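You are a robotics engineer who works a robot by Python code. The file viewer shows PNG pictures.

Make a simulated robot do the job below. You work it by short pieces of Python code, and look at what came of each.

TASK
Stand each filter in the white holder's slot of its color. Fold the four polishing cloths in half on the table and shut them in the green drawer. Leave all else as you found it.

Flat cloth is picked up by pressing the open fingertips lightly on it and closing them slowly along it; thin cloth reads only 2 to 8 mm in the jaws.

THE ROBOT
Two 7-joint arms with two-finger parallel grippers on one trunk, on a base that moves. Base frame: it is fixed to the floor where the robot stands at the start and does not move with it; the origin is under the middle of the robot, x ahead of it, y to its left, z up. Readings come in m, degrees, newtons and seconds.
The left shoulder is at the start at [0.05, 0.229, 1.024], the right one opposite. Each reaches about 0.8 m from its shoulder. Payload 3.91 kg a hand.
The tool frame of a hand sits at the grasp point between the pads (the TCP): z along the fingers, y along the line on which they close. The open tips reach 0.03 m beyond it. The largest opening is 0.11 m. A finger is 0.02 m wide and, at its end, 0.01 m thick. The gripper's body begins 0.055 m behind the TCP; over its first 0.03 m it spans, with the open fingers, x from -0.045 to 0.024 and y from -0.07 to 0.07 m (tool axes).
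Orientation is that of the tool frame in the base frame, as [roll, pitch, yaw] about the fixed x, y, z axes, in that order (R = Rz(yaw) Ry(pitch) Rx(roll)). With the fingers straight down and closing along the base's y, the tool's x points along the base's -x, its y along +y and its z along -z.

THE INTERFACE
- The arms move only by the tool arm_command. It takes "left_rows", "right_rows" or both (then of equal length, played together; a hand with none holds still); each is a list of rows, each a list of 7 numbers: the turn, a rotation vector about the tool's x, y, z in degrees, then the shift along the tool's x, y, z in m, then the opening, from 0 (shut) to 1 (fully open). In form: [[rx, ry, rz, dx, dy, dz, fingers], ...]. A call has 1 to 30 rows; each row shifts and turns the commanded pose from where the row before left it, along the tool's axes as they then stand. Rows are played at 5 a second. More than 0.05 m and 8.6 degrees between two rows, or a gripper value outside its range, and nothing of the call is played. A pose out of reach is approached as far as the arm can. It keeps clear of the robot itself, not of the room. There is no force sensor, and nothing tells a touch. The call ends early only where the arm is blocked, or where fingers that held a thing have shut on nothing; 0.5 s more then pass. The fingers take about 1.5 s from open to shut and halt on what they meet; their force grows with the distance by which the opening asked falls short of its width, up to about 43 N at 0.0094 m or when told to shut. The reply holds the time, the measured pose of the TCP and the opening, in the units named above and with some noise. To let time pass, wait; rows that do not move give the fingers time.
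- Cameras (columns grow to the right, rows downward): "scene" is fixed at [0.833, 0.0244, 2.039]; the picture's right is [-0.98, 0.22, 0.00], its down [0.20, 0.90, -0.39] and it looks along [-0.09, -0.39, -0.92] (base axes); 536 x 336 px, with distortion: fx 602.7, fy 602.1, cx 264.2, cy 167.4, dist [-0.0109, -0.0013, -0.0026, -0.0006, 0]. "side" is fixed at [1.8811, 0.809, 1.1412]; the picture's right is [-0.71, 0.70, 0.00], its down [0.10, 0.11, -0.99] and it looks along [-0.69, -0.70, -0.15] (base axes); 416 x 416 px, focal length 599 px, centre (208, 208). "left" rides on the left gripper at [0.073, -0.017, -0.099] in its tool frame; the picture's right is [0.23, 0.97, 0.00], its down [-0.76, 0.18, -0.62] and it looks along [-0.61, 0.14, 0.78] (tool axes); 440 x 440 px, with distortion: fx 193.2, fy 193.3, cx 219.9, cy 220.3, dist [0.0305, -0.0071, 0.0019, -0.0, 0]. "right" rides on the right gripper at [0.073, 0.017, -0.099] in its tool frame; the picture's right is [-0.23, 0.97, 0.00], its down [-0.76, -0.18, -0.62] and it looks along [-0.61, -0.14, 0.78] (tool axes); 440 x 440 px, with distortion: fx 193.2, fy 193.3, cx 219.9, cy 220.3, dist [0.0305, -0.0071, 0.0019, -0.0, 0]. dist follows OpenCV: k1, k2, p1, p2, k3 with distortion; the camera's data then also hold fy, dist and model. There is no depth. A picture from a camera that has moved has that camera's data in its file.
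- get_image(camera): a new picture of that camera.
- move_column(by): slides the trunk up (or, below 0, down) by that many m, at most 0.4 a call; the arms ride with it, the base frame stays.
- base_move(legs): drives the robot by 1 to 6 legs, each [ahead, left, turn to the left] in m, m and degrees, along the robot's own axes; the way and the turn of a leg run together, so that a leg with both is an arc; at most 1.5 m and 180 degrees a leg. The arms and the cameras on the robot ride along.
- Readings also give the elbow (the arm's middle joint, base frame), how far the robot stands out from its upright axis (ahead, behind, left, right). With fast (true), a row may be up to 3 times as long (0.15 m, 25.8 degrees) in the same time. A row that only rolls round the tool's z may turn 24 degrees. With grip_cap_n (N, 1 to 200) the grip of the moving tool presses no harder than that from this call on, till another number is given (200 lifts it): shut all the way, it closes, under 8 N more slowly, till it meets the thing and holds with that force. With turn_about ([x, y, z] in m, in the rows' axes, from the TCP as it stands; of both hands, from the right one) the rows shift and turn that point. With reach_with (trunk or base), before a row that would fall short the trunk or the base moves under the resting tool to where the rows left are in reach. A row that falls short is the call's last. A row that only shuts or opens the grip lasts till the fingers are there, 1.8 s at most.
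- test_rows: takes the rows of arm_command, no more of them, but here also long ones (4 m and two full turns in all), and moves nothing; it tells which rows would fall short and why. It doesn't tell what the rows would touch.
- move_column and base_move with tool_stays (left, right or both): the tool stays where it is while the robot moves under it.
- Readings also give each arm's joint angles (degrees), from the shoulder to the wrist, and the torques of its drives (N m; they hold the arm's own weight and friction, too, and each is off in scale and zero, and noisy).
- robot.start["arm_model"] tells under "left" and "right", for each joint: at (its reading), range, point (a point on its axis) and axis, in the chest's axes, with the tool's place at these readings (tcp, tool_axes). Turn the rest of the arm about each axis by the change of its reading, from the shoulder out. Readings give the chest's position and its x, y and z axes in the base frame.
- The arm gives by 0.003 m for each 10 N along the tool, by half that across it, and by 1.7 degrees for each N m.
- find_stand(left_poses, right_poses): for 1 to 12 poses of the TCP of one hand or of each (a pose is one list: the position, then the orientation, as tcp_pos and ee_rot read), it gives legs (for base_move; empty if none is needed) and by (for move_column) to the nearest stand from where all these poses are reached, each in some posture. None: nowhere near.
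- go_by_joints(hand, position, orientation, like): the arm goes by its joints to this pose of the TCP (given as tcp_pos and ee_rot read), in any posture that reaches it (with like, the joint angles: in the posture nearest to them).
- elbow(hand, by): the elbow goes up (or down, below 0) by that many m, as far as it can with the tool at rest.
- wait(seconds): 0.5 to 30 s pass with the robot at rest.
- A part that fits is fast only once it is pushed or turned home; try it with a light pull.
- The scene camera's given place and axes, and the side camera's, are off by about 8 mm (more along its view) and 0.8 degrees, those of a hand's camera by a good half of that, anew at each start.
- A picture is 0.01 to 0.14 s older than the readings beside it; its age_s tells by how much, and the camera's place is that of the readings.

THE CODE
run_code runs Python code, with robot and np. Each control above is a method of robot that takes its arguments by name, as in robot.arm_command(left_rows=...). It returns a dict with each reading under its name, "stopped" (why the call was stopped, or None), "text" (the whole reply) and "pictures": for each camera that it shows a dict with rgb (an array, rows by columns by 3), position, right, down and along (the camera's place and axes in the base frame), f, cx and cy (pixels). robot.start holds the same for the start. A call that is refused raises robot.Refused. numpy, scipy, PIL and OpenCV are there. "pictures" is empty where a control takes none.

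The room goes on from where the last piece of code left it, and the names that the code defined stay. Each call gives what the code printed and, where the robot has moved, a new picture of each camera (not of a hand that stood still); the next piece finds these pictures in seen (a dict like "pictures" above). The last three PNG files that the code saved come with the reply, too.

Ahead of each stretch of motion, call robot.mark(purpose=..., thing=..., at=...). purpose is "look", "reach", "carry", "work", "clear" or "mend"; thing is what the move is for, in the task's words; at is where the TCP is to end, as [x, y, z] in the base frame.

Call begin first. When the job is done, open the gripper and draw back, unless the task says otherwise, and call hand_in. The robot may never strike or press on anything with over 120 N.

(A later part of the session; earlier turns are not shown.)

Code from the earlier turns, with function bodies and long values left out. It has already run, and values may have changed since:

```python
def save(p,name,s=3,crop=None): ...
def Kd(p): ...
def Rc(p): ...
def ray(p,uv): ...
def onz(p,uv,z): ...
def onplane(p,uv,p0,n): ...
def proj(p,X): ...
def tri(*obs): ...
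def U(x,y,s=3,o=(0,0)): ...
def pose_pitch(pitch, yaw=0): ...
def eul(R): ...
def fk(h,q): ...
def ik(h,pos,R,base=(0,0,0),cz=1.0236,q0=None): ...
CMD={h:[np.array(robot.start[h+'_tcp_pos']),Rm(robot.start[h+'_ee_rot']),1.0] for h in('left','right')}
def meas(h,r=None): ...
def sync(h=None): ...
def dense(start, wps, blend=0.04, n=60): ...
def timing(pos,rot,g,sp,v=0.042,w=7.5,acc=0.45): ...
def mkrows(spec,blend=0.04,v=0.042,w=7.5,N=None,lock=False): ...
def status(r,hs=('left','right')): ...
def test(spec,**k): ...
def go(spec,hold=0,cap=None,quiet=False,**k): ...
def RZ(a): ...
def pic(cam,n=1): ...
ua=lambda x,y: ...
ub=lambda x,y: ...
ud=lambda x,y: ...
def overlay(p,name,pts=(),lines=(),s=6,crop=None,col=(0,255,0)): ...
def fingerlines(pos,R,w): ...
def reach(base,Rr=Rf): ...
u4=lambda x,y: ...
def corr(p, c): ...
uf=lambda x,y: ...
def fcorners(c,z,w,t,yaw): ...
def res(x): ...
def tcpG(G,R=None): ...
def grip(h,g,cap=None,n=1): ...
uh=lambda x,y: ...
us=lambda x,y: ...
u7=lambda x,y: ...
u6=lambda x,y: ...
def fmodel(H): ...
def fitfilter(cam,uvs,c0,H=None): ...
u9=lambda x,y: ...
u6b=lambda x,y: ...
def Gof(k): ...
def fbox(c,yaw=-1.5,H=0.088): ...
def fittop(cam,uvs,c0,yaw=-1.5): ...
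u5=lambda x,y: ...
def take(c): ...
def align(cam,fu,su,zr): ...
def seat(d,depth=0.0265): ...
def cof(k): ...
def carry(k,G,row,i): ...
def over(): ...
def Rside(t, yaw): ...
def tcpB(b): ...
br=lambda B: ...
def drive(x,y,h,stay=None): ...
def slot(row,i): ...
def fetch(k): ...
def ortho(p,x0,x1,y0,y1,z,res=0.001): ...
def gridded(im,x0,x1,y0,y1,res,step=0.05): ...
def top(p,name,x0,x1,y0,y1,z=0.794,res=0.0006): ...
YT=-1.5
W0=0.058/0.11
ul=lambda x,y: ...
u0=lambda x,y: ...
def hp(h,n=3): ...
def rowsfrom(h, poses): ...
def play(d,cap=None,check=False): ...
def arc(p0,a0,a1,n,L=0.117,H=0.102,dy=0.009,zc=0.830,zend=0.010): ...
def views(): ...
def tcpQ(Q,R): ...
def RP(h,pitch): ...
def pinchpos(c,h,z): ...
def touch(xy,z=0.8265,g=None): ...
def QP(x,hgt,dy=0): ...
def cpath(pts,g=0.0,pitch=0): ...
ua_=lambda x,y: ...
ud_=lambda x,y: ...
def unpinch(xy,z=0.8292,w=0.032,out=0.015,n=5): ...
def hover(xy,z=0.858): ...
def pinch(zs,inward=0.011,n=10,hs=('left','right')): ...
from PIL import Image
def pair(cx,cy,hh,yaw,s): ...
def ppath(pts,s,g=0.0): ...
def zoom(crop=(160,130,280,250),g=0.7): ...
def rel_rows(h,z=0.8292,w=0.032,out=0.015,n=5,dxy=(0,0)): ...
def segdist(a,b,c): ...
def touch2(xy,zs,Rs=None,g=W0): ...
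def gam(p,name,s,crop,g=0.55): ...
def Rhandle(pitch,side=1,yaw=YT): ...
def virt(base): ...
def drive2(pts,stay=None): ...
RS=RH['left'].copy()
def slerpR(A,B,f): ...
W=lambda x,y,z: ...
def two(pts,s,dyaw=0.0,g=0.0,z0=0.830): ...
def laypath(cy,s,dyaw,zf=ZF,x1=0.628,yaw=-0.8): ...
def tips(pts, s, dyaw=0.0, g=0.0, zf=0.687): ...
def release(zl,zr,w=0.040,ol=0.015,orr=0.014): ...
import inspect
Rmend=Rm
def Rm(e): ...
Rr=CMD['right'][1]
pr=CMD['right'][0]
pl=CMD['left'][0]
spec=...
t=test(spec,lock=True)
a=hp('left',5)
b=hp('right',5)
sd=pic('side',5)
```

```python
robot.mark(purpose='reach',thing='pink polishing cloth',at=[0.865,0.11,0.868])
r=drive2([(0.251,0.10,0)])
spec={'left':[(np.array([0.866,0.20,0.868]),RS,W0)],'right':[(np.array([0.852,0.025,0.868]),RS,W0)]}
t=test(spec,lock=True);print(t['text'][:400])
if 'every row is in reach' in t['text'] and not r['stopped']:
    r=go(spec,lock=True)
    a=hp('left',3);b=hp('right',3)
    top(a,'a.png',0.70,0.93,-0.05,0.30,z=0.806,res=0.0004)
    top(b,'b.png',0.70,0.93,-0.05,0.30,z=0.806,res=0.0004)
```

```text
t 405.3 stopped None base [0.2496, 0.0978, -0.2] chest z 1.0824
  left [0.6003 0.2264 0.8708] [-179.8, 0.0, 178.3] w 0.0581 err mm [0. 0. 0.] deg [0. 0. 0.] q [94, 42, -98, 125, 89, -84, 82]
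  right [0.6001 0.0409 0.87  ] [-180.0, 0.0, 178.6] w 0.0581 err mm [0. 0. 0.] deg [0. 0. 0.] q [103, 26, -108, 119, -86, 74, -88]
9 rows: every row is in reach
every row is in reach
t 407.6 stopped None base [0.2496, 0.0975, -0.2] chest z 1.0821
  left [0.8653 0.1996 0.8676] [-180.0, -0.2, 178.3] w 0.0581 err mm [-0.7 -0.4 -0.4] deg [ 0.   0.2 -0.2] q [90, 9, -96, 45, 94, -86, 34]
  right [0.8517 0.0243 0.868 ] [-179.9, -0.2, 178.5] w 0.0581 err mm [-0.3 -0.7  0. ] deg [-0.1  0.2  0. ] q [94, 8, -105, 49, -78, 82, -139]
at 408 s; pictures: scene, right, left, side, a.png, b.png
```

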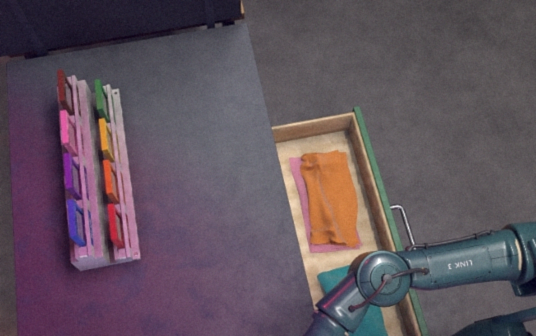

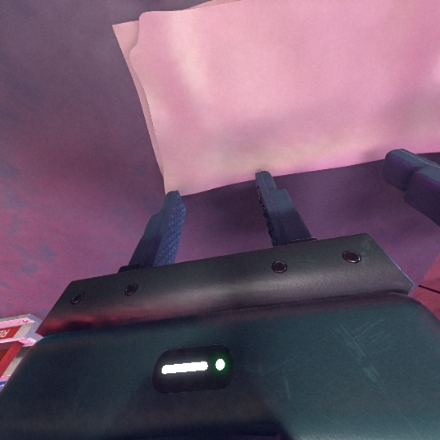

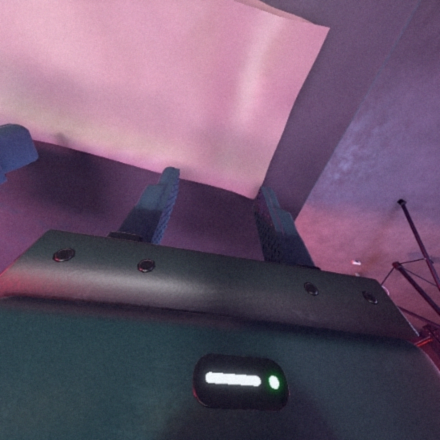

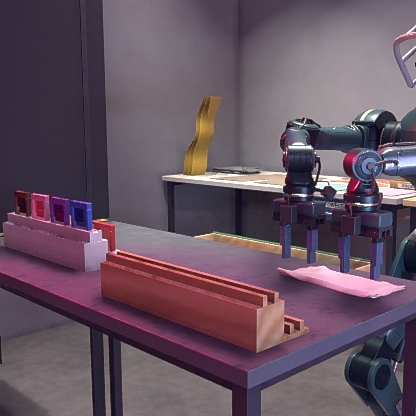

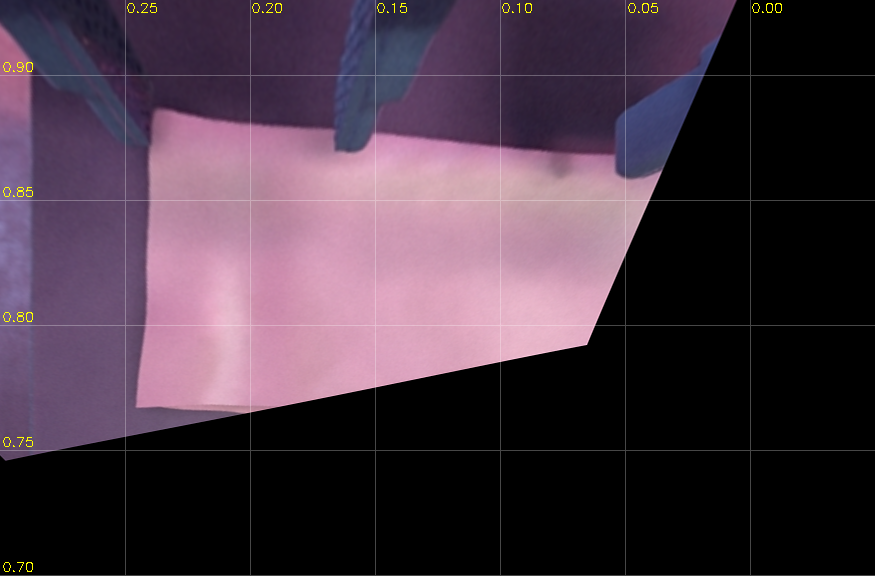

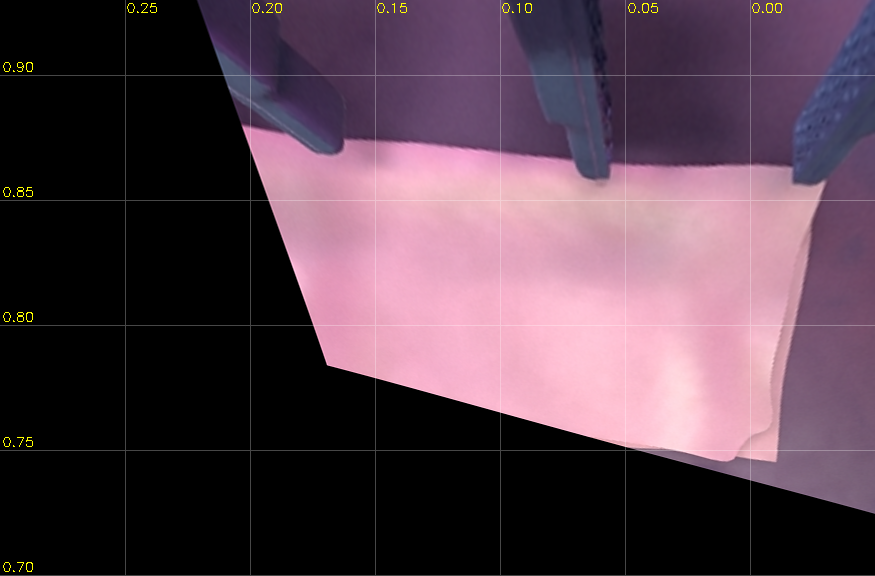

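```python
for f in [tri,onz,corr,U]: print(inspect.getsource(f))
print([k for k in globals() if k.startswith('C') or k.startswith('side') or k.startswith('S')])
gam(b,'a.png',4,(90,0,300,230),1.2)
sd=pic('side',5);gam(sd,'b.png',6,(260,220,416,320),1.3)
```

```text
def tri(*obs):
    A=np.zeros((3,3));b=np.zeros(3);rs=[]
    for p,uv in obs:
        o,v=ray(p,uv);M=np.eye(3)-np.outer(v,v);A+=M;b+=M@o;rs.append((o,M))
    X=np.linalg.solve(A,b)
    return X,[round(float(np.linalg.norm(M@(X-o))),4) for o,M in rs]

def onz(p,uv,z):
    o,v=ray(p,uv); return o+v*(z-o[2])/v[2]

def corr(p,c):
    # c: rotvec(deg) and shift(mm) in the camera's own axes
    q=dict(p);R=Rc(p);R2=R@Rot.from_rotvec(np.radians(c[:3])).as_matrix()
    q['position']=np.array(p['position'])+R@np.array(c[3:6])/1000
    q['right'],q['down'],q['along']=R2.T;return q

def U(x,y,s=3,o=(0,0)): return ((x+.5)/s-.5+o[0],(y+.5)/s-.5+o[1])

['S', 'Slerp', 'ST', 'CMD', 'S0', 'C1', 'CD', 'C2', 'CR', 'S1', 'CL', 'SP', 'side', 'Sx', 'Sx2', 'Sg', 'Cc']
at 408 s; pictures: a.png, b.png
```

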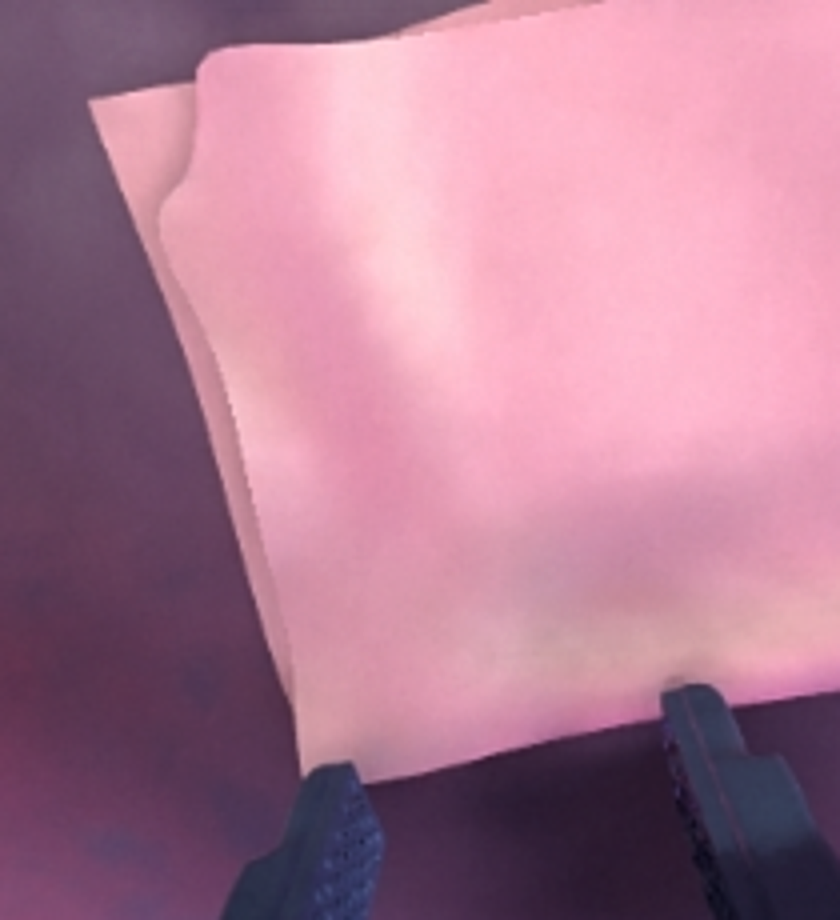

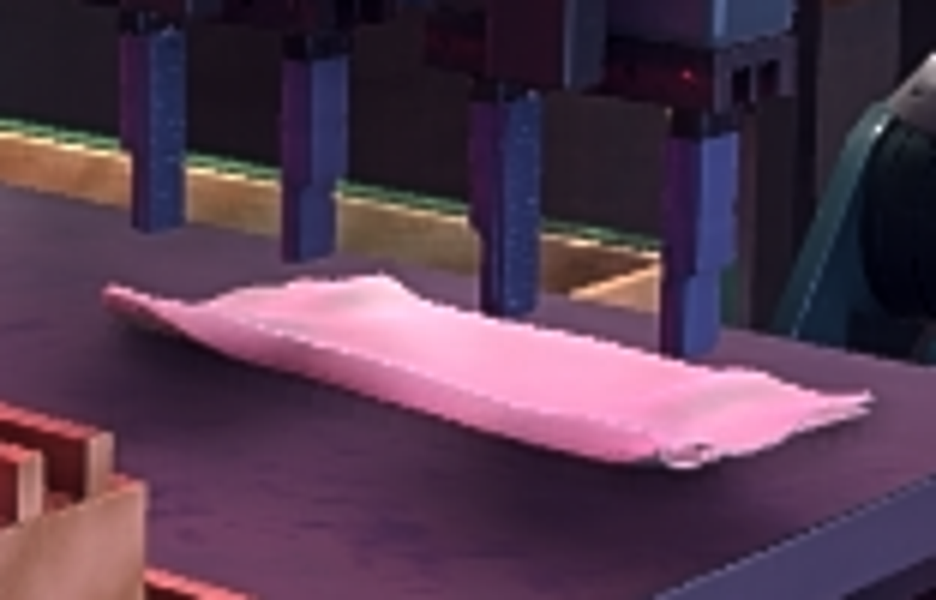

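```python
print(onz(b,U(303,795,4,(90,0)),0.815),onz(b,U(88,100,4,(90,0)),0.80),YT,W0)
robot.mark(purpose='reach',thing='pink polishing cloth',at=[0.861,0.11,0.8255])
Rp=RZ(-4.5-YT)@RS
xy={'left':np.array([0.868,0.199]),'right':np.array([0.853,0.020])}
zm=touch2(xy,{'left':0.8255,'right':0.8255},{'left':Rp,'right':Rp});print(zm)
a,b=views()
```

```text
[ 0.8578 -0.0276  0.815 ] [ 0.7442 -0.0123  0.8   ] -1.5 0.5272727272727273
t 408.6 stopped None base [0.2496, 0.0975, -0.2] chest z 1.0823
  left [0.8677 0.1988 0.8311] [179.6, 0.0, 175.7] w 0.0581 err mm [-0.3 -0.2  5.6] deg [ 0.4 -0.   0.2] q [86, 7, -96, 41, 92, -83, 30]
  right [0.8528 0.0201 0.8294] [-179.8, 0.1, 175.5] w 0.0581 err mm [-0.2  0.1  3.9] deg [-0.2 -0.1 -0. ] q [90, 7, -106, 47, -79, 78, -137]
{'left': np.float64(0.8311), 'right': np.float64(0.8294)}
at 409 s; pictures: scene, right, left, side, a.png
```

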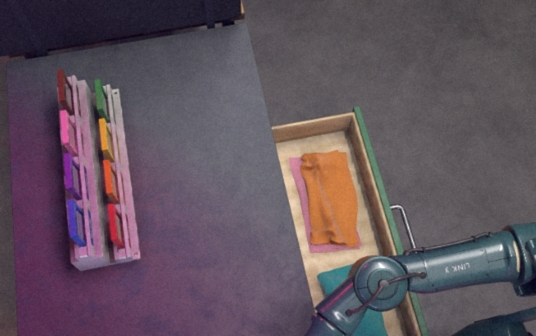

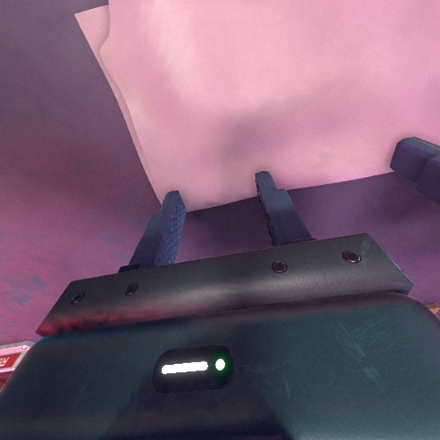

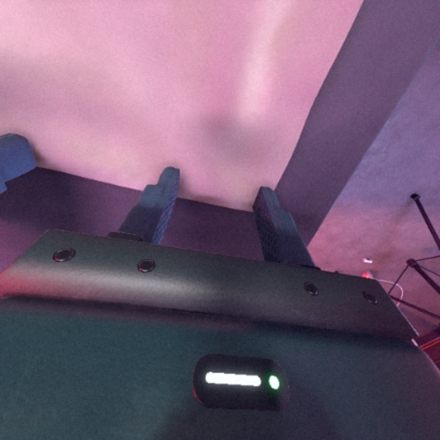

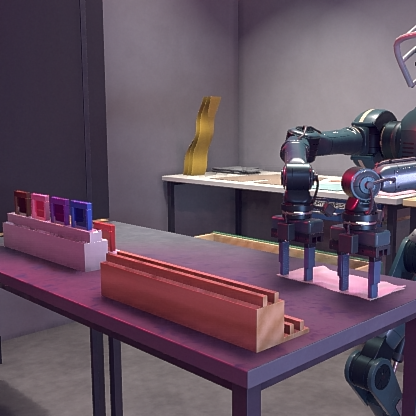

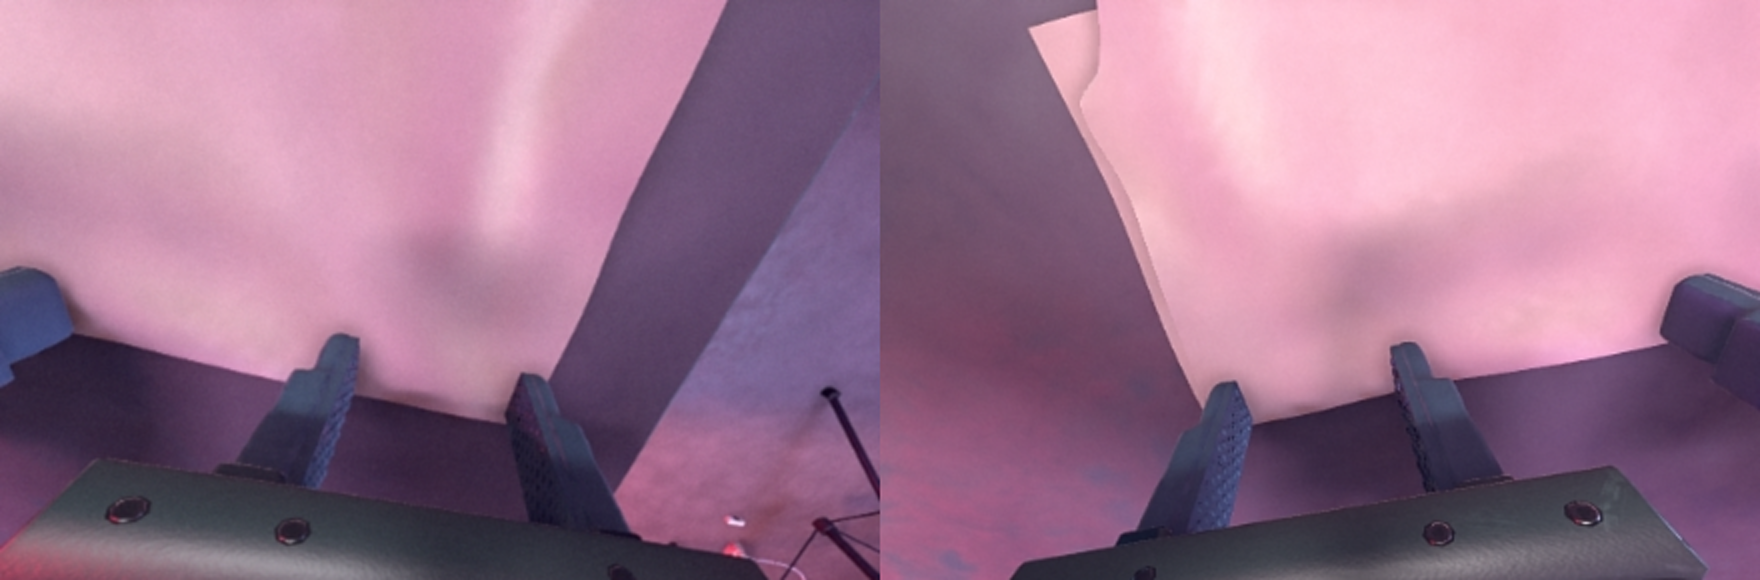

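```python
r=pinch({h:zm[h]-0.0048 for h in zm},inward=0.011,n=10)
a,b=views()
```

```text
t 411.1 stopped None base [0.2496, 0.0975, -0.2] chest z 1.082
  left [0.8681 0.191  0.8309] [179.4, 0.2, 175.9] w 0.008 err mm [0.4 3.  4.6] deg [ 0.6 -0.2  0.4] q [86, 6, -96, 40, 91, -83, 30]
  right [0.8534 0.0286 0.829 ] [-179.6, 0.1, 175.3] w 0.008 err mm [ 0.1 -2.4  4.4] deg [-0.4 -0.1 -0.2] q [90, 5, -106, 45, -79, 79, -137]
at 411 s; pictures: scene, right, left, side, a.png
```

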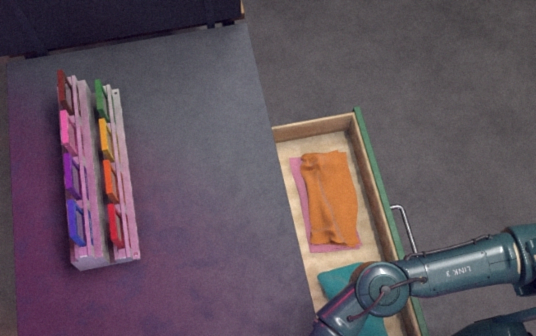

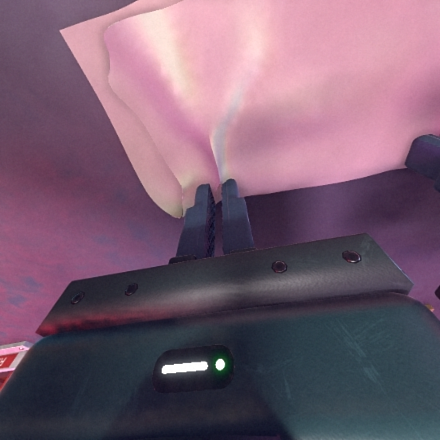

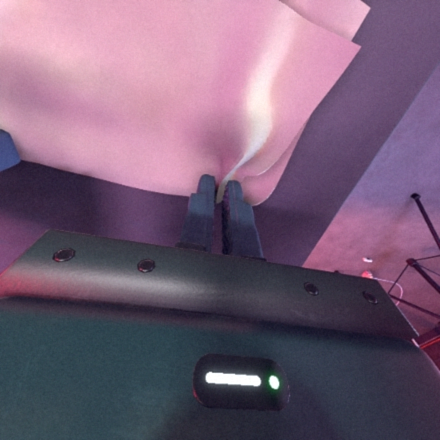

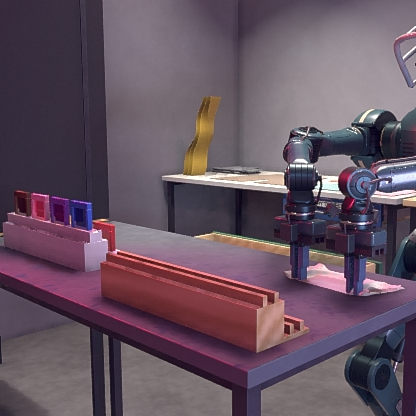

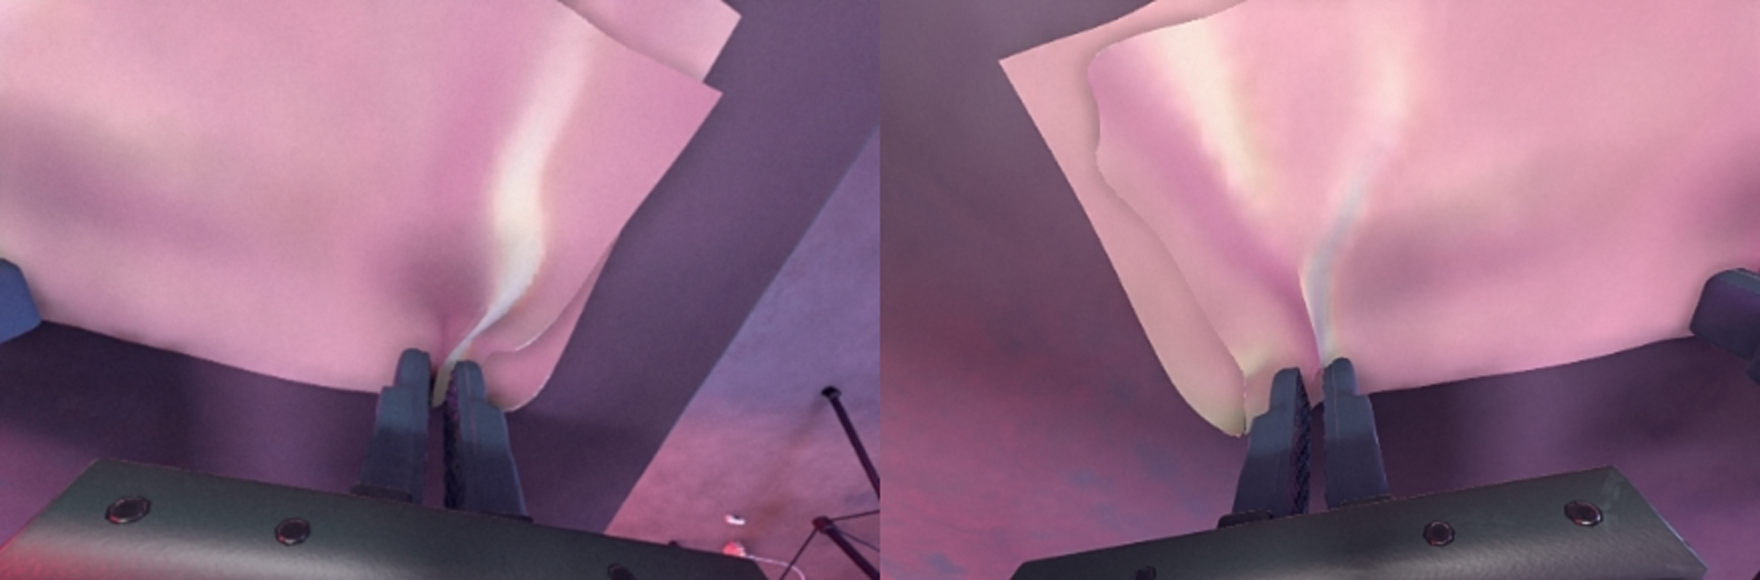

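```python
robot.mark(purpose='carry',thing='pink polishing cloth',at=[0.627,-0.15,0.735])
pl=meas('left')[0];pr=meas('right')[0];c=(pl+pr)/2;SP=0.161;yw=-np.degrees(np.arctan2(pl[0]-pr[0],pl[1]-pr[1]));dy=-4.5-yw;print(c,yw,dy)
s1=two([(c[0],c[1],0.004,yw,0.004),(c[0]-0.006,c[1],0.04,yw,0.013)],SP,dy)
s2=tips([(c[0]-0.035,c[1],0.113+0.09,yw,0,0.018),(c[0]-0.085,c[1]-0.004,0.113+0.14,yw*0.7,0,0.018),(0.72,c[1]-0.01,0.113+0.16,-1,0,0.018)],SP,dy)
spec={h:s1[h]+s2[h] for h in s1}
t=test(spec,lock=True);print(t['text'][:400])
if 'every row is in reach' in t['text']:
    r=go(spec,lock=True)
    a,b=views();sd=pic('side',3);gam(sd,'b.png',5,(250,150,416,320),1.0)
```

```text
[0.8608 0.1098 0.8299] -5.172160825096524 0.6721608250965243
18 rows: every row is in reach
every row is in reach
t 415.2 stopped None base [0.2496, 0.0975, -0.2] chest z 1.0831
  left [0.7213 0.1792 0.9903] [179.9, 0.2, 179.5] w 0.0021 err mm [-0.1 -1.1  0.3] deg [ 0.1 -0.2 -0.2] q [103, 26, -89, 91, 101, -96, 66]
  right [0.7178 0.0187 0.9901] [179.8, 0.1, 179.5] w 0.0018 err mm [-0.8 -0.6  0.1] deg [ 0.2 -0.1 -0.2] q [110, 26, -99, 92, -72, 89, -115]
at 417 s; pictures: scene, right, left, side, a.png, b.png
```

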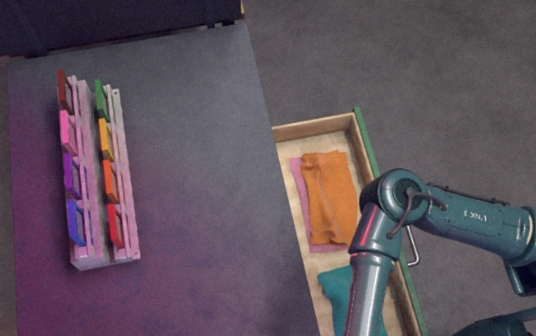

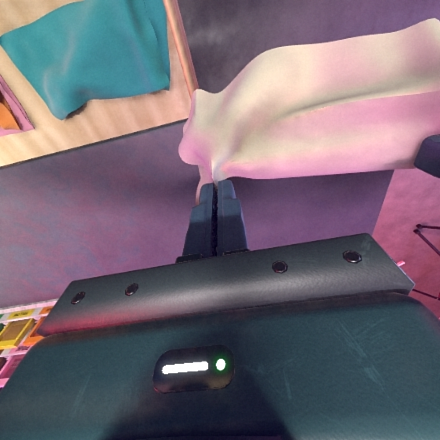

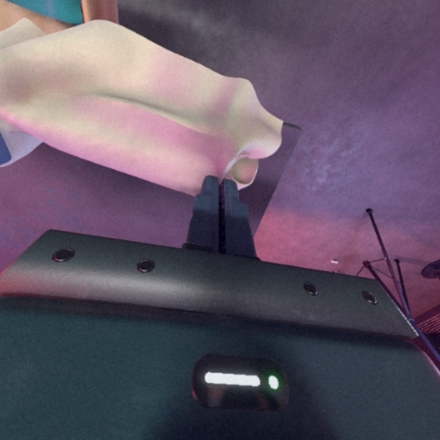

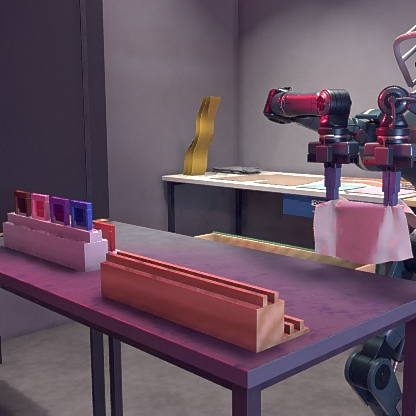

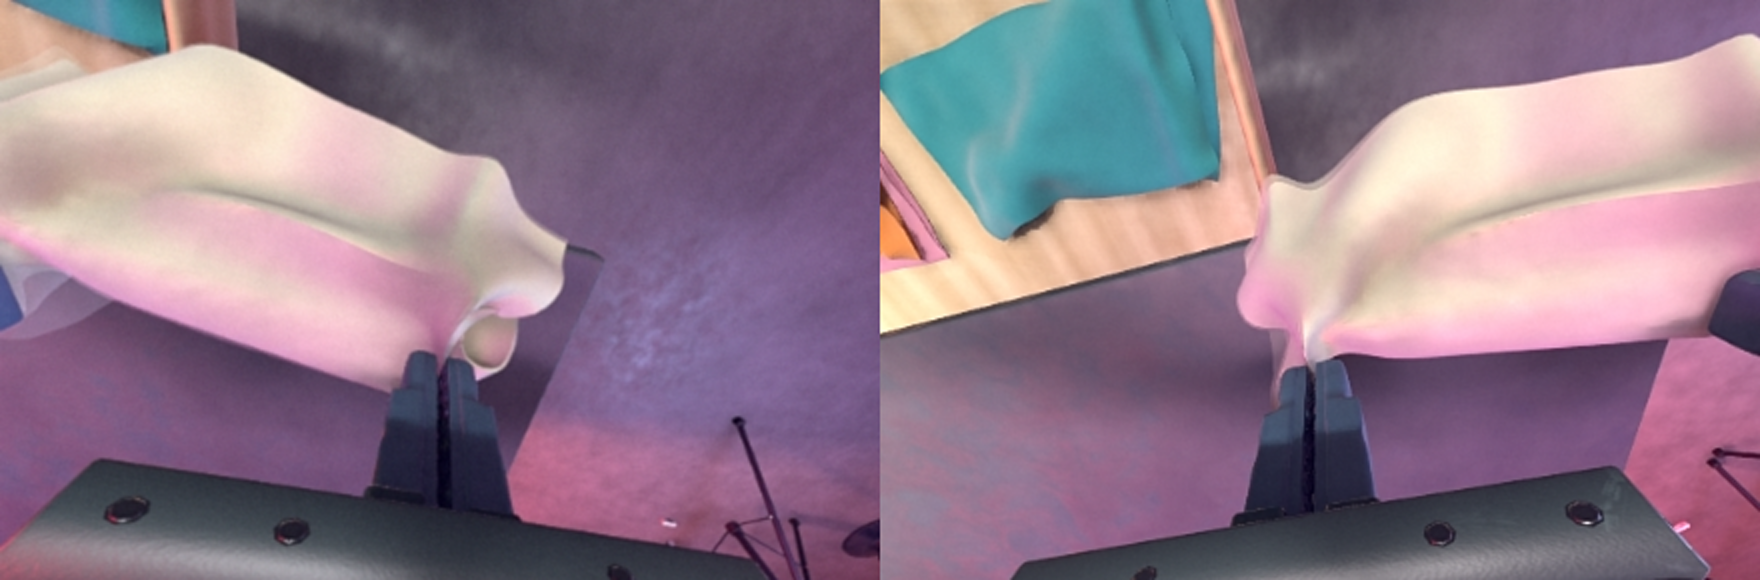

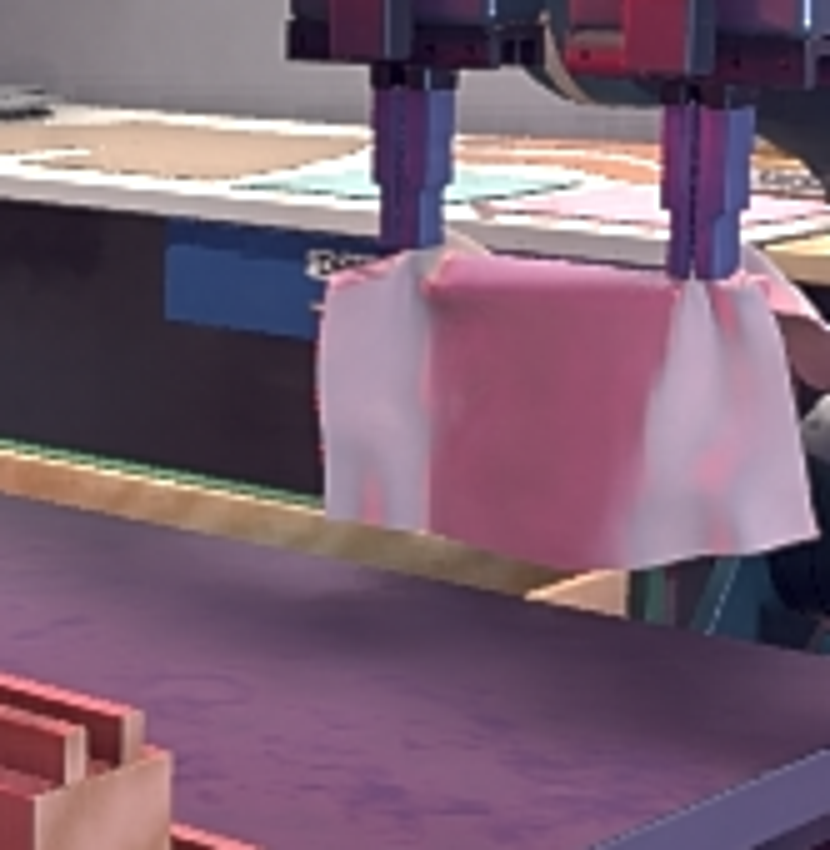

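```python
r=drive2([(0.249,-0.17,0)])
a=hp('left',1);b=hp('right',1);s=pic('scene',3);sd=pic('side',3)
gam(sd,'b.png',5,(190,150,380,300),1.0)
Image.fromarray(s['rgb']).resize((1072,672),Image.BICUBIC).save('c.png')
```

```text
t 420.3 stopped None base [0.2506, -0.1669, -0.0] chest z 1.083
  left [ 0.7211 -0.086   0.9903] [179.8, 0.2, 179.7] w 0.0021 err mm [0. 0. 0.] deg [0. 0. 0.] q [103, 26, -89, 91, 101, -96, 66]
  right [ 0.7178 -0.2464  0.9902] [179.7, 0.0, 179.8] w 0.0018 err mm [0. 0. 0.] deg [0. 0. 0.] q [110, 26, -99, 92, -72, 89, -115]
at 421 s; pictures: scene, right, left, side, b.png, c.png
```

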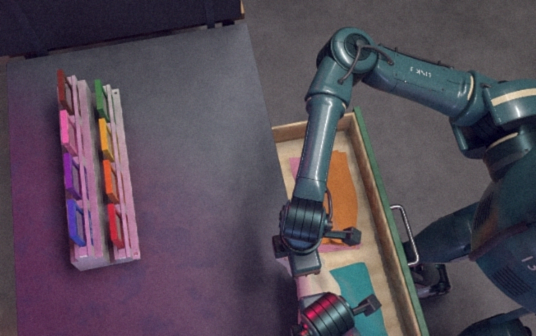

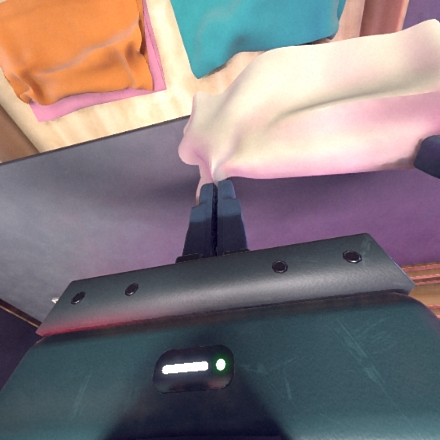

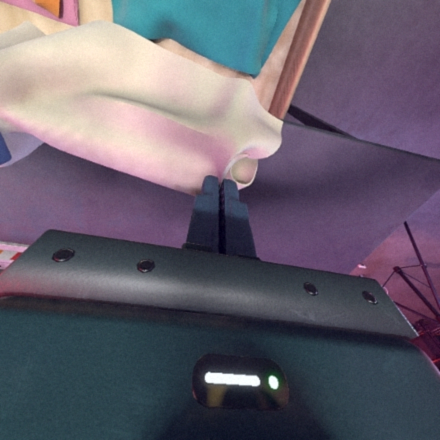

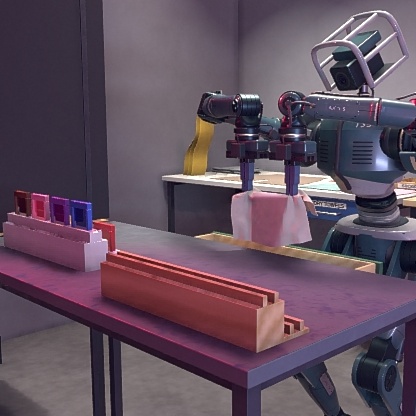

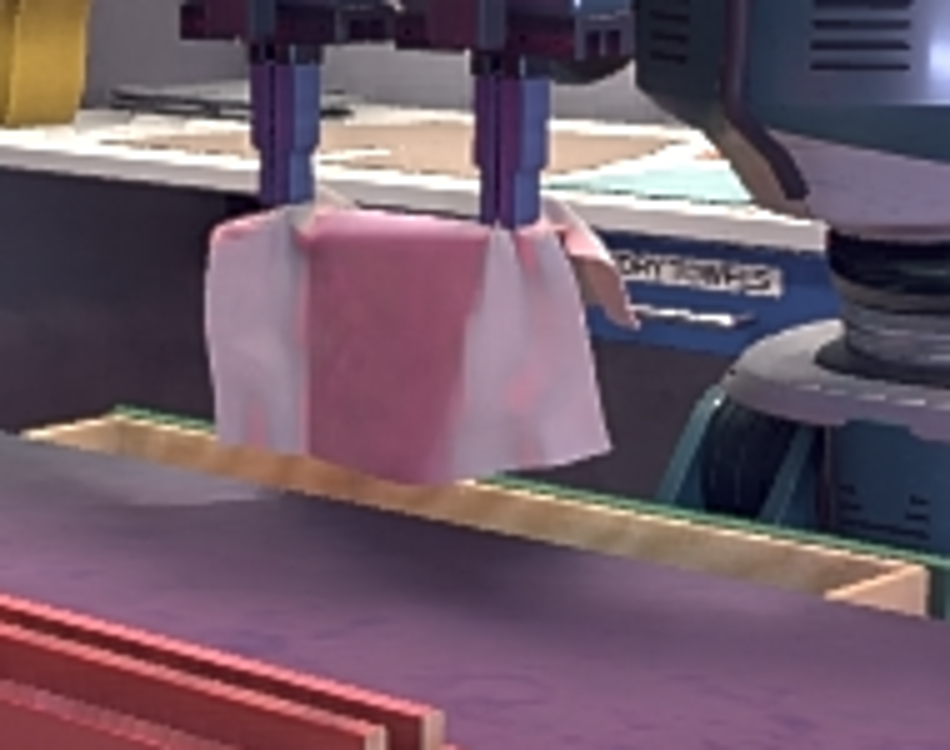

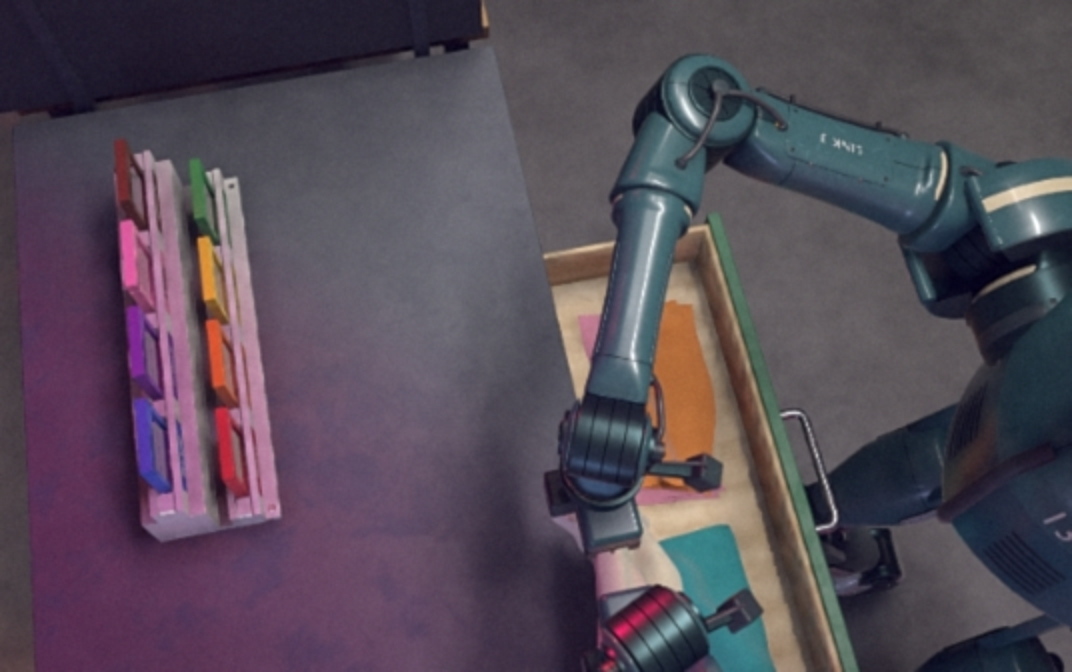

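```python
cy=-0.152;SP=0.160;dy=0.67
spec=tips([(0.64,-0.160,0.262,-0.8,-3,0.022),(0.54,cy,0.20,-0.8,-10,0.02),(0.499,cy,0.148,-0.8,-10,0.014),(0.497,cy,0.127,-0.8,-8,0.01),(0.521,cy,0.098,-0.8,-3,0.01),(0.546,cy,0.062,-0.8,0,0.01)],SP,dy)
t=test(spec,lock=True);print(t['text'][:400])
if 'every row is in reach' in t['text']:
    r=go(spec,lock=True)
    a,b=views();s=pic('scene',3);gam(s,'c.png',6,(290,220,440,336),0.8)
```

```text
25 rows: every row is in reach
every row is in reach
t 426.3 stopped None base [0.2506, -0.1664, -0.0] chest z 1.0817
  left [ 0.5472 -0.0719  0.7795] [-179.8, -0.4, 179.9] w 0.0021 err mm [0.1 0.1 0.5] deg [-0.2  0.4  0. ] q [83, 33, -108, 128, 72, -77, 97]
  right [ 0.5448 -0.2309  0.7789] [-179.9, 0.0, 179.7] w 0.0018 err mm [-0.1  1.1 -0.1] deg [-0.1  0.  -0.2] q [94, 23, -118, 126, -103, 66, -75]
at 426 s; pictures: scene, right, left, side, a.png, c.png
```

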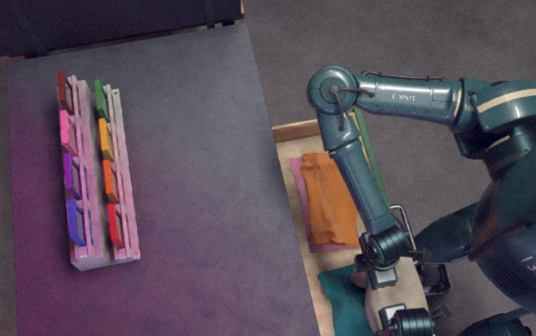

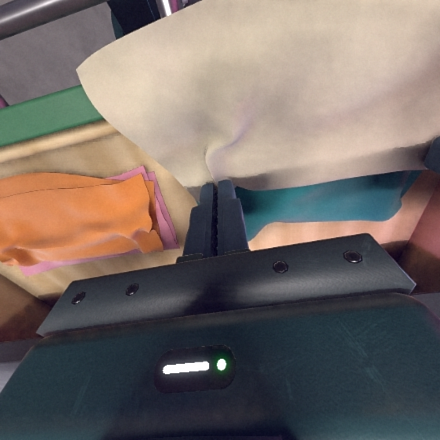

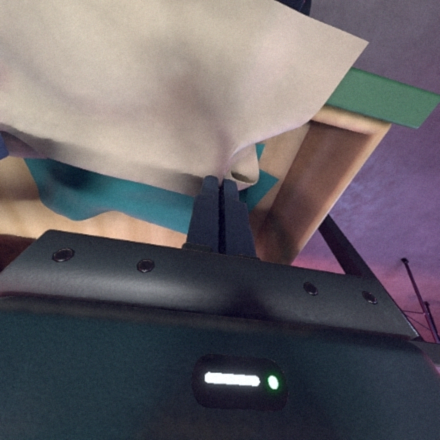

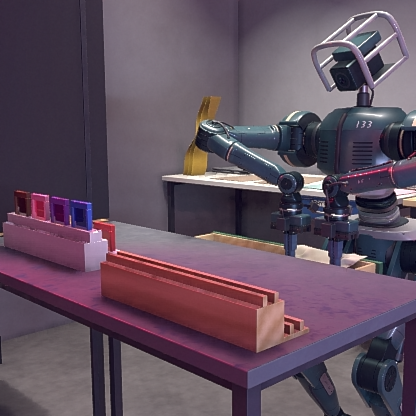

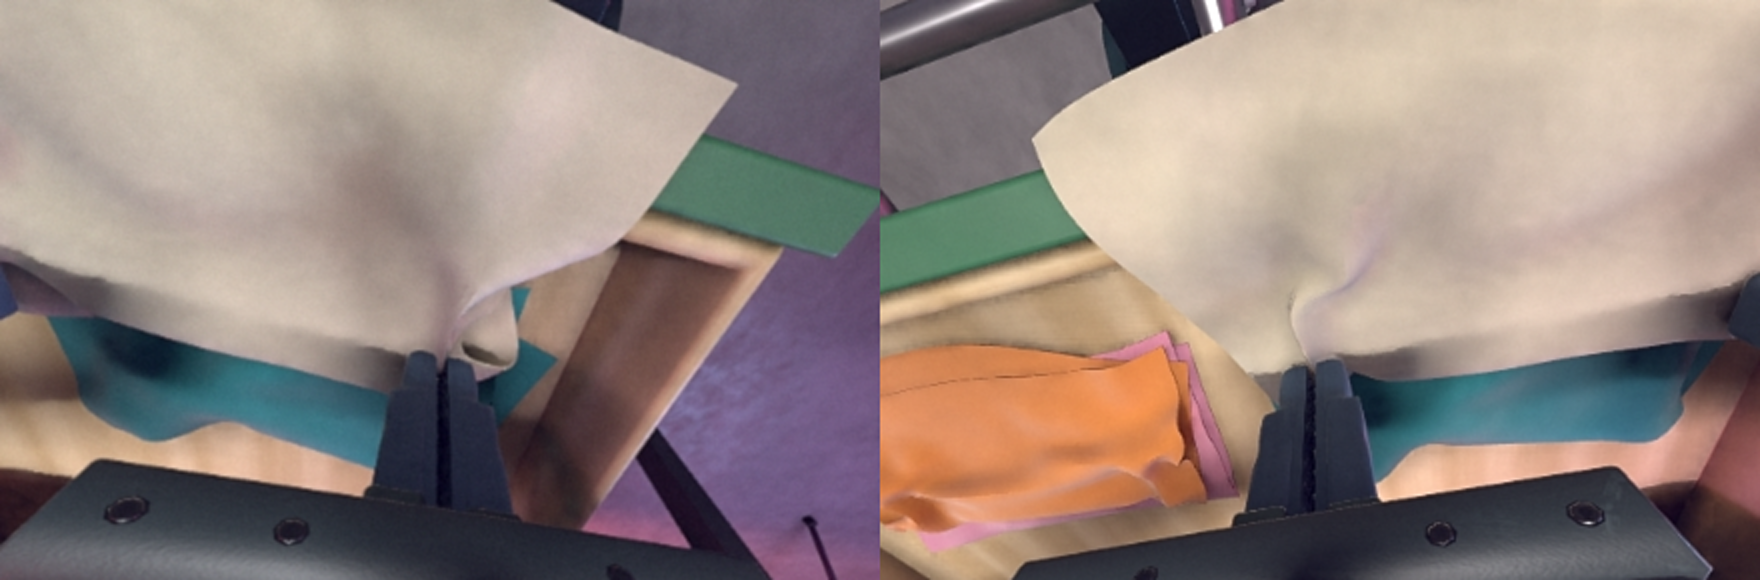

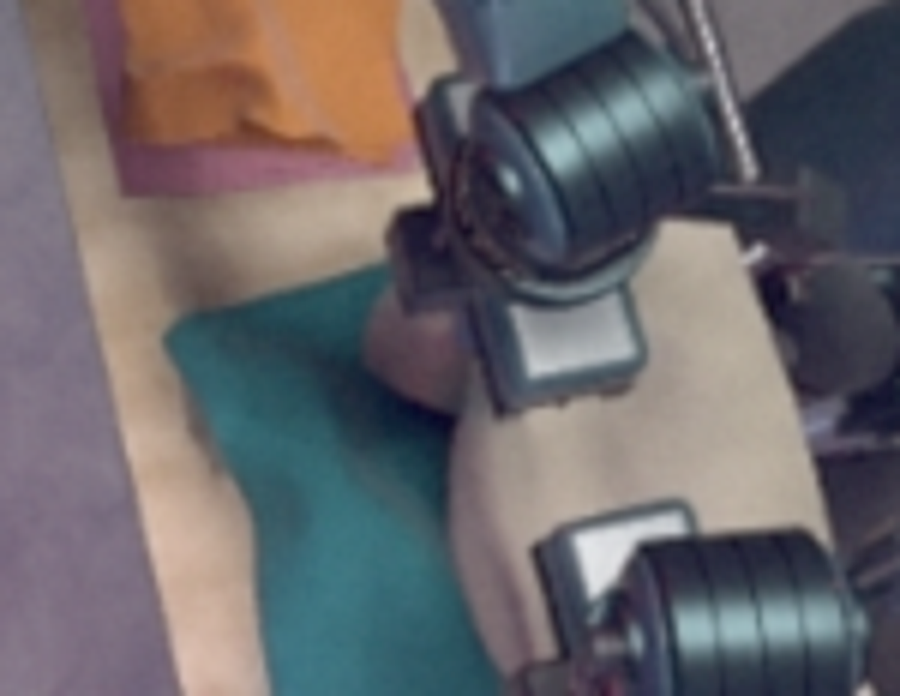

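```python
spec=tips([(0.572,cy,0.046,-0.8,0,0.009),(0.606,cy,0.031,-0.8,0,0.009),(0.627,cy,0.022,-0.8,0,0.008)],SP,dy)
t=test(spec,lock=True);print(t['text'][:400])
if 'every row is in reach' in t['text']:
    r=go(spec,lock=True)
    a,b=views();s=pic('scene',3);gam(s,'c.png',6,(290,220,440,336),0.8)
```

```text
11 rows: every row is in reach
every row is in reach
t 429.1 stopped None base [0.2506, -0.1664, -0.0] chest z 1.0834
  left [ 0.6275 -0.0723  0.7391] [-179.8, 0.1, 179.8] w 0.0021 err mm [-0.6 -0.3  0.1] deg [-0.2 -0.1 -0.1] q [80, 31, -108, 110, 73, -71, 82]
  right [ 0.6265 -0.231   0.7386] [179.8, -0.1, 179.7] w 0.0018 err mm [ 0.6  1.  -0.4] deg [ 0.2  0.1 -0.2] q [90, 22, -119, 107, -100, 62, -92]
at 429 s; pictures: scene, right, left, side, a.png, c.png
```

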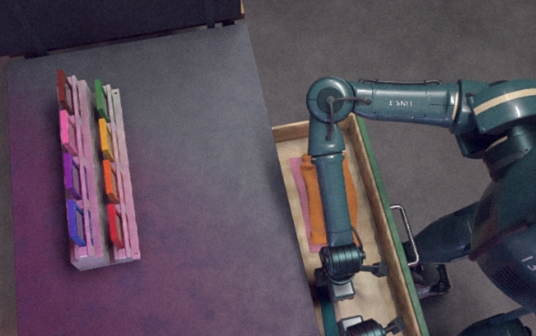

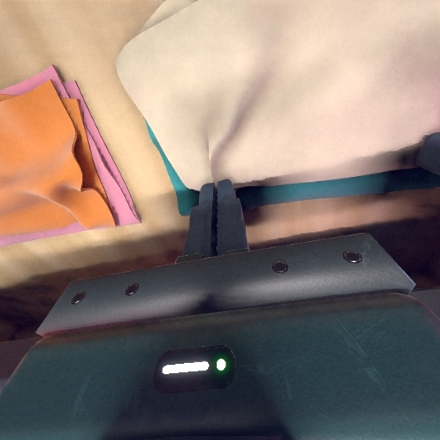

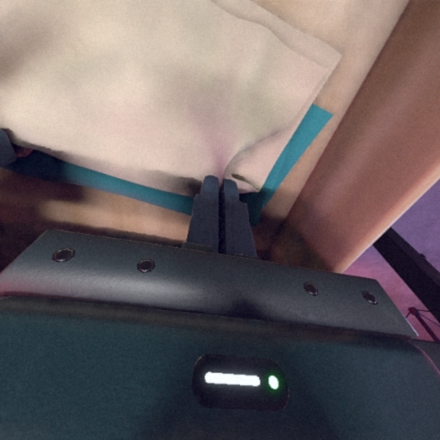

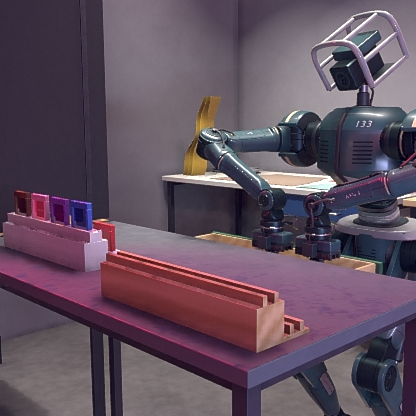

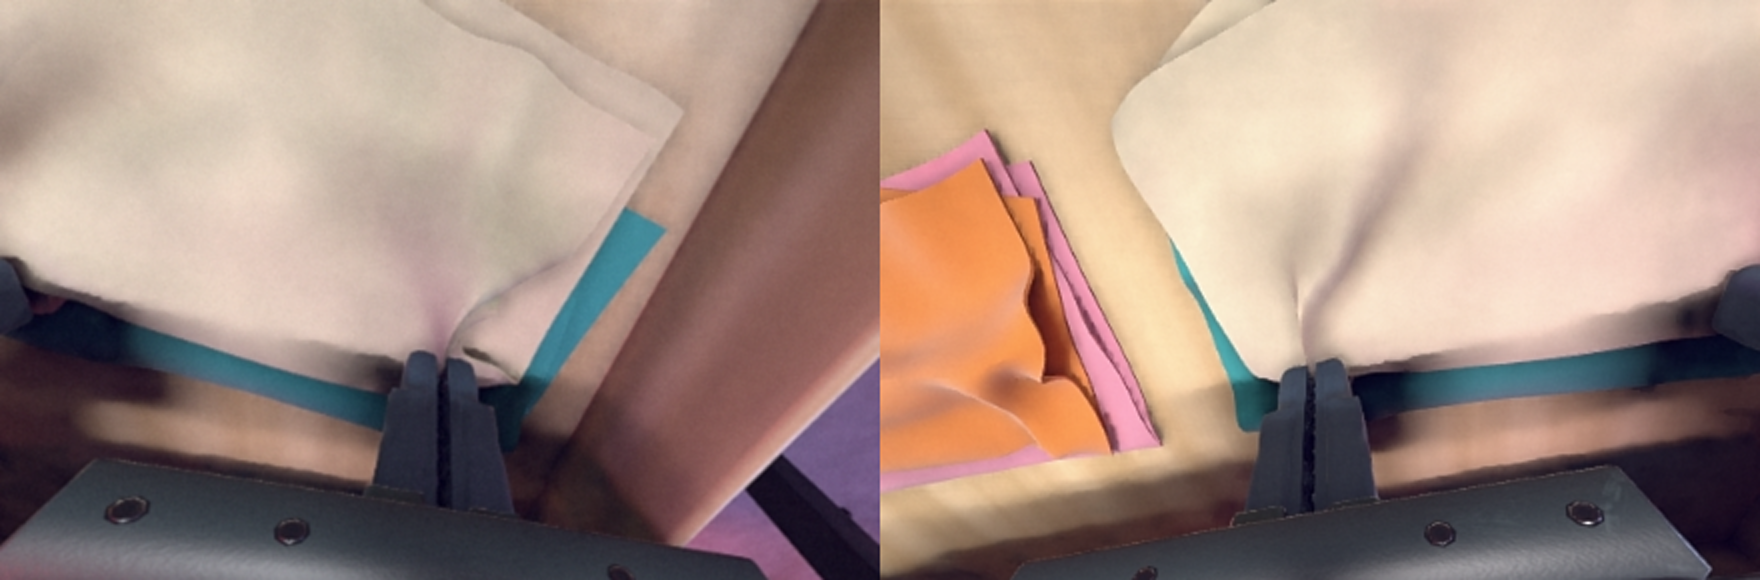

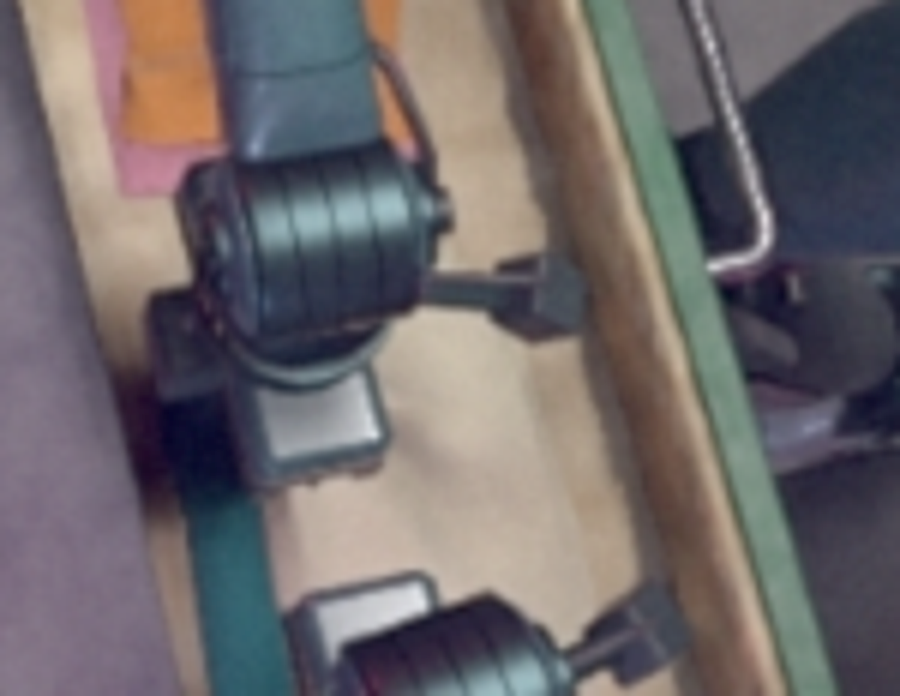

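```python
robot.mark(purpose='clear',thing='pink polishing cloth',at=[0.625,-0.152,0.88])
r=release(0.7220,0.7228)
a=hp('left',3);b=hp('right',3)
top(a,'a.png',0.47,0.70,-0.34,0.03,z=0.696,res=0.0004)
top(b,'b.png',0.47,0.70,-0.62,0.03,z=0.696,res=0.0006)
```

```text
t 433.2 stopped None base [0.2506, -0.1665, -0.0] chest z 1.0837
  left [ 0.6258 -0.0569  0.8801] [179.9, -0.2, -180.0] w 0.0584 err mm [-0.4  0.1  0.1] deg [0.1 0.2 0.1] q [95, 37, -99, 118, 91, -83, 81]
  right [ 0.6228 -0.2453  0.8816] [179.9, 0.1, -179.9] w 0.0584 err mm [-1.1  0.7  0.8] deg [ 0.1 -0.1  0.2] q [106, 30, -110, 117, -82, 73, -96]
at 433 s; pictures: scene, right, left, side, a.png, b.png
```

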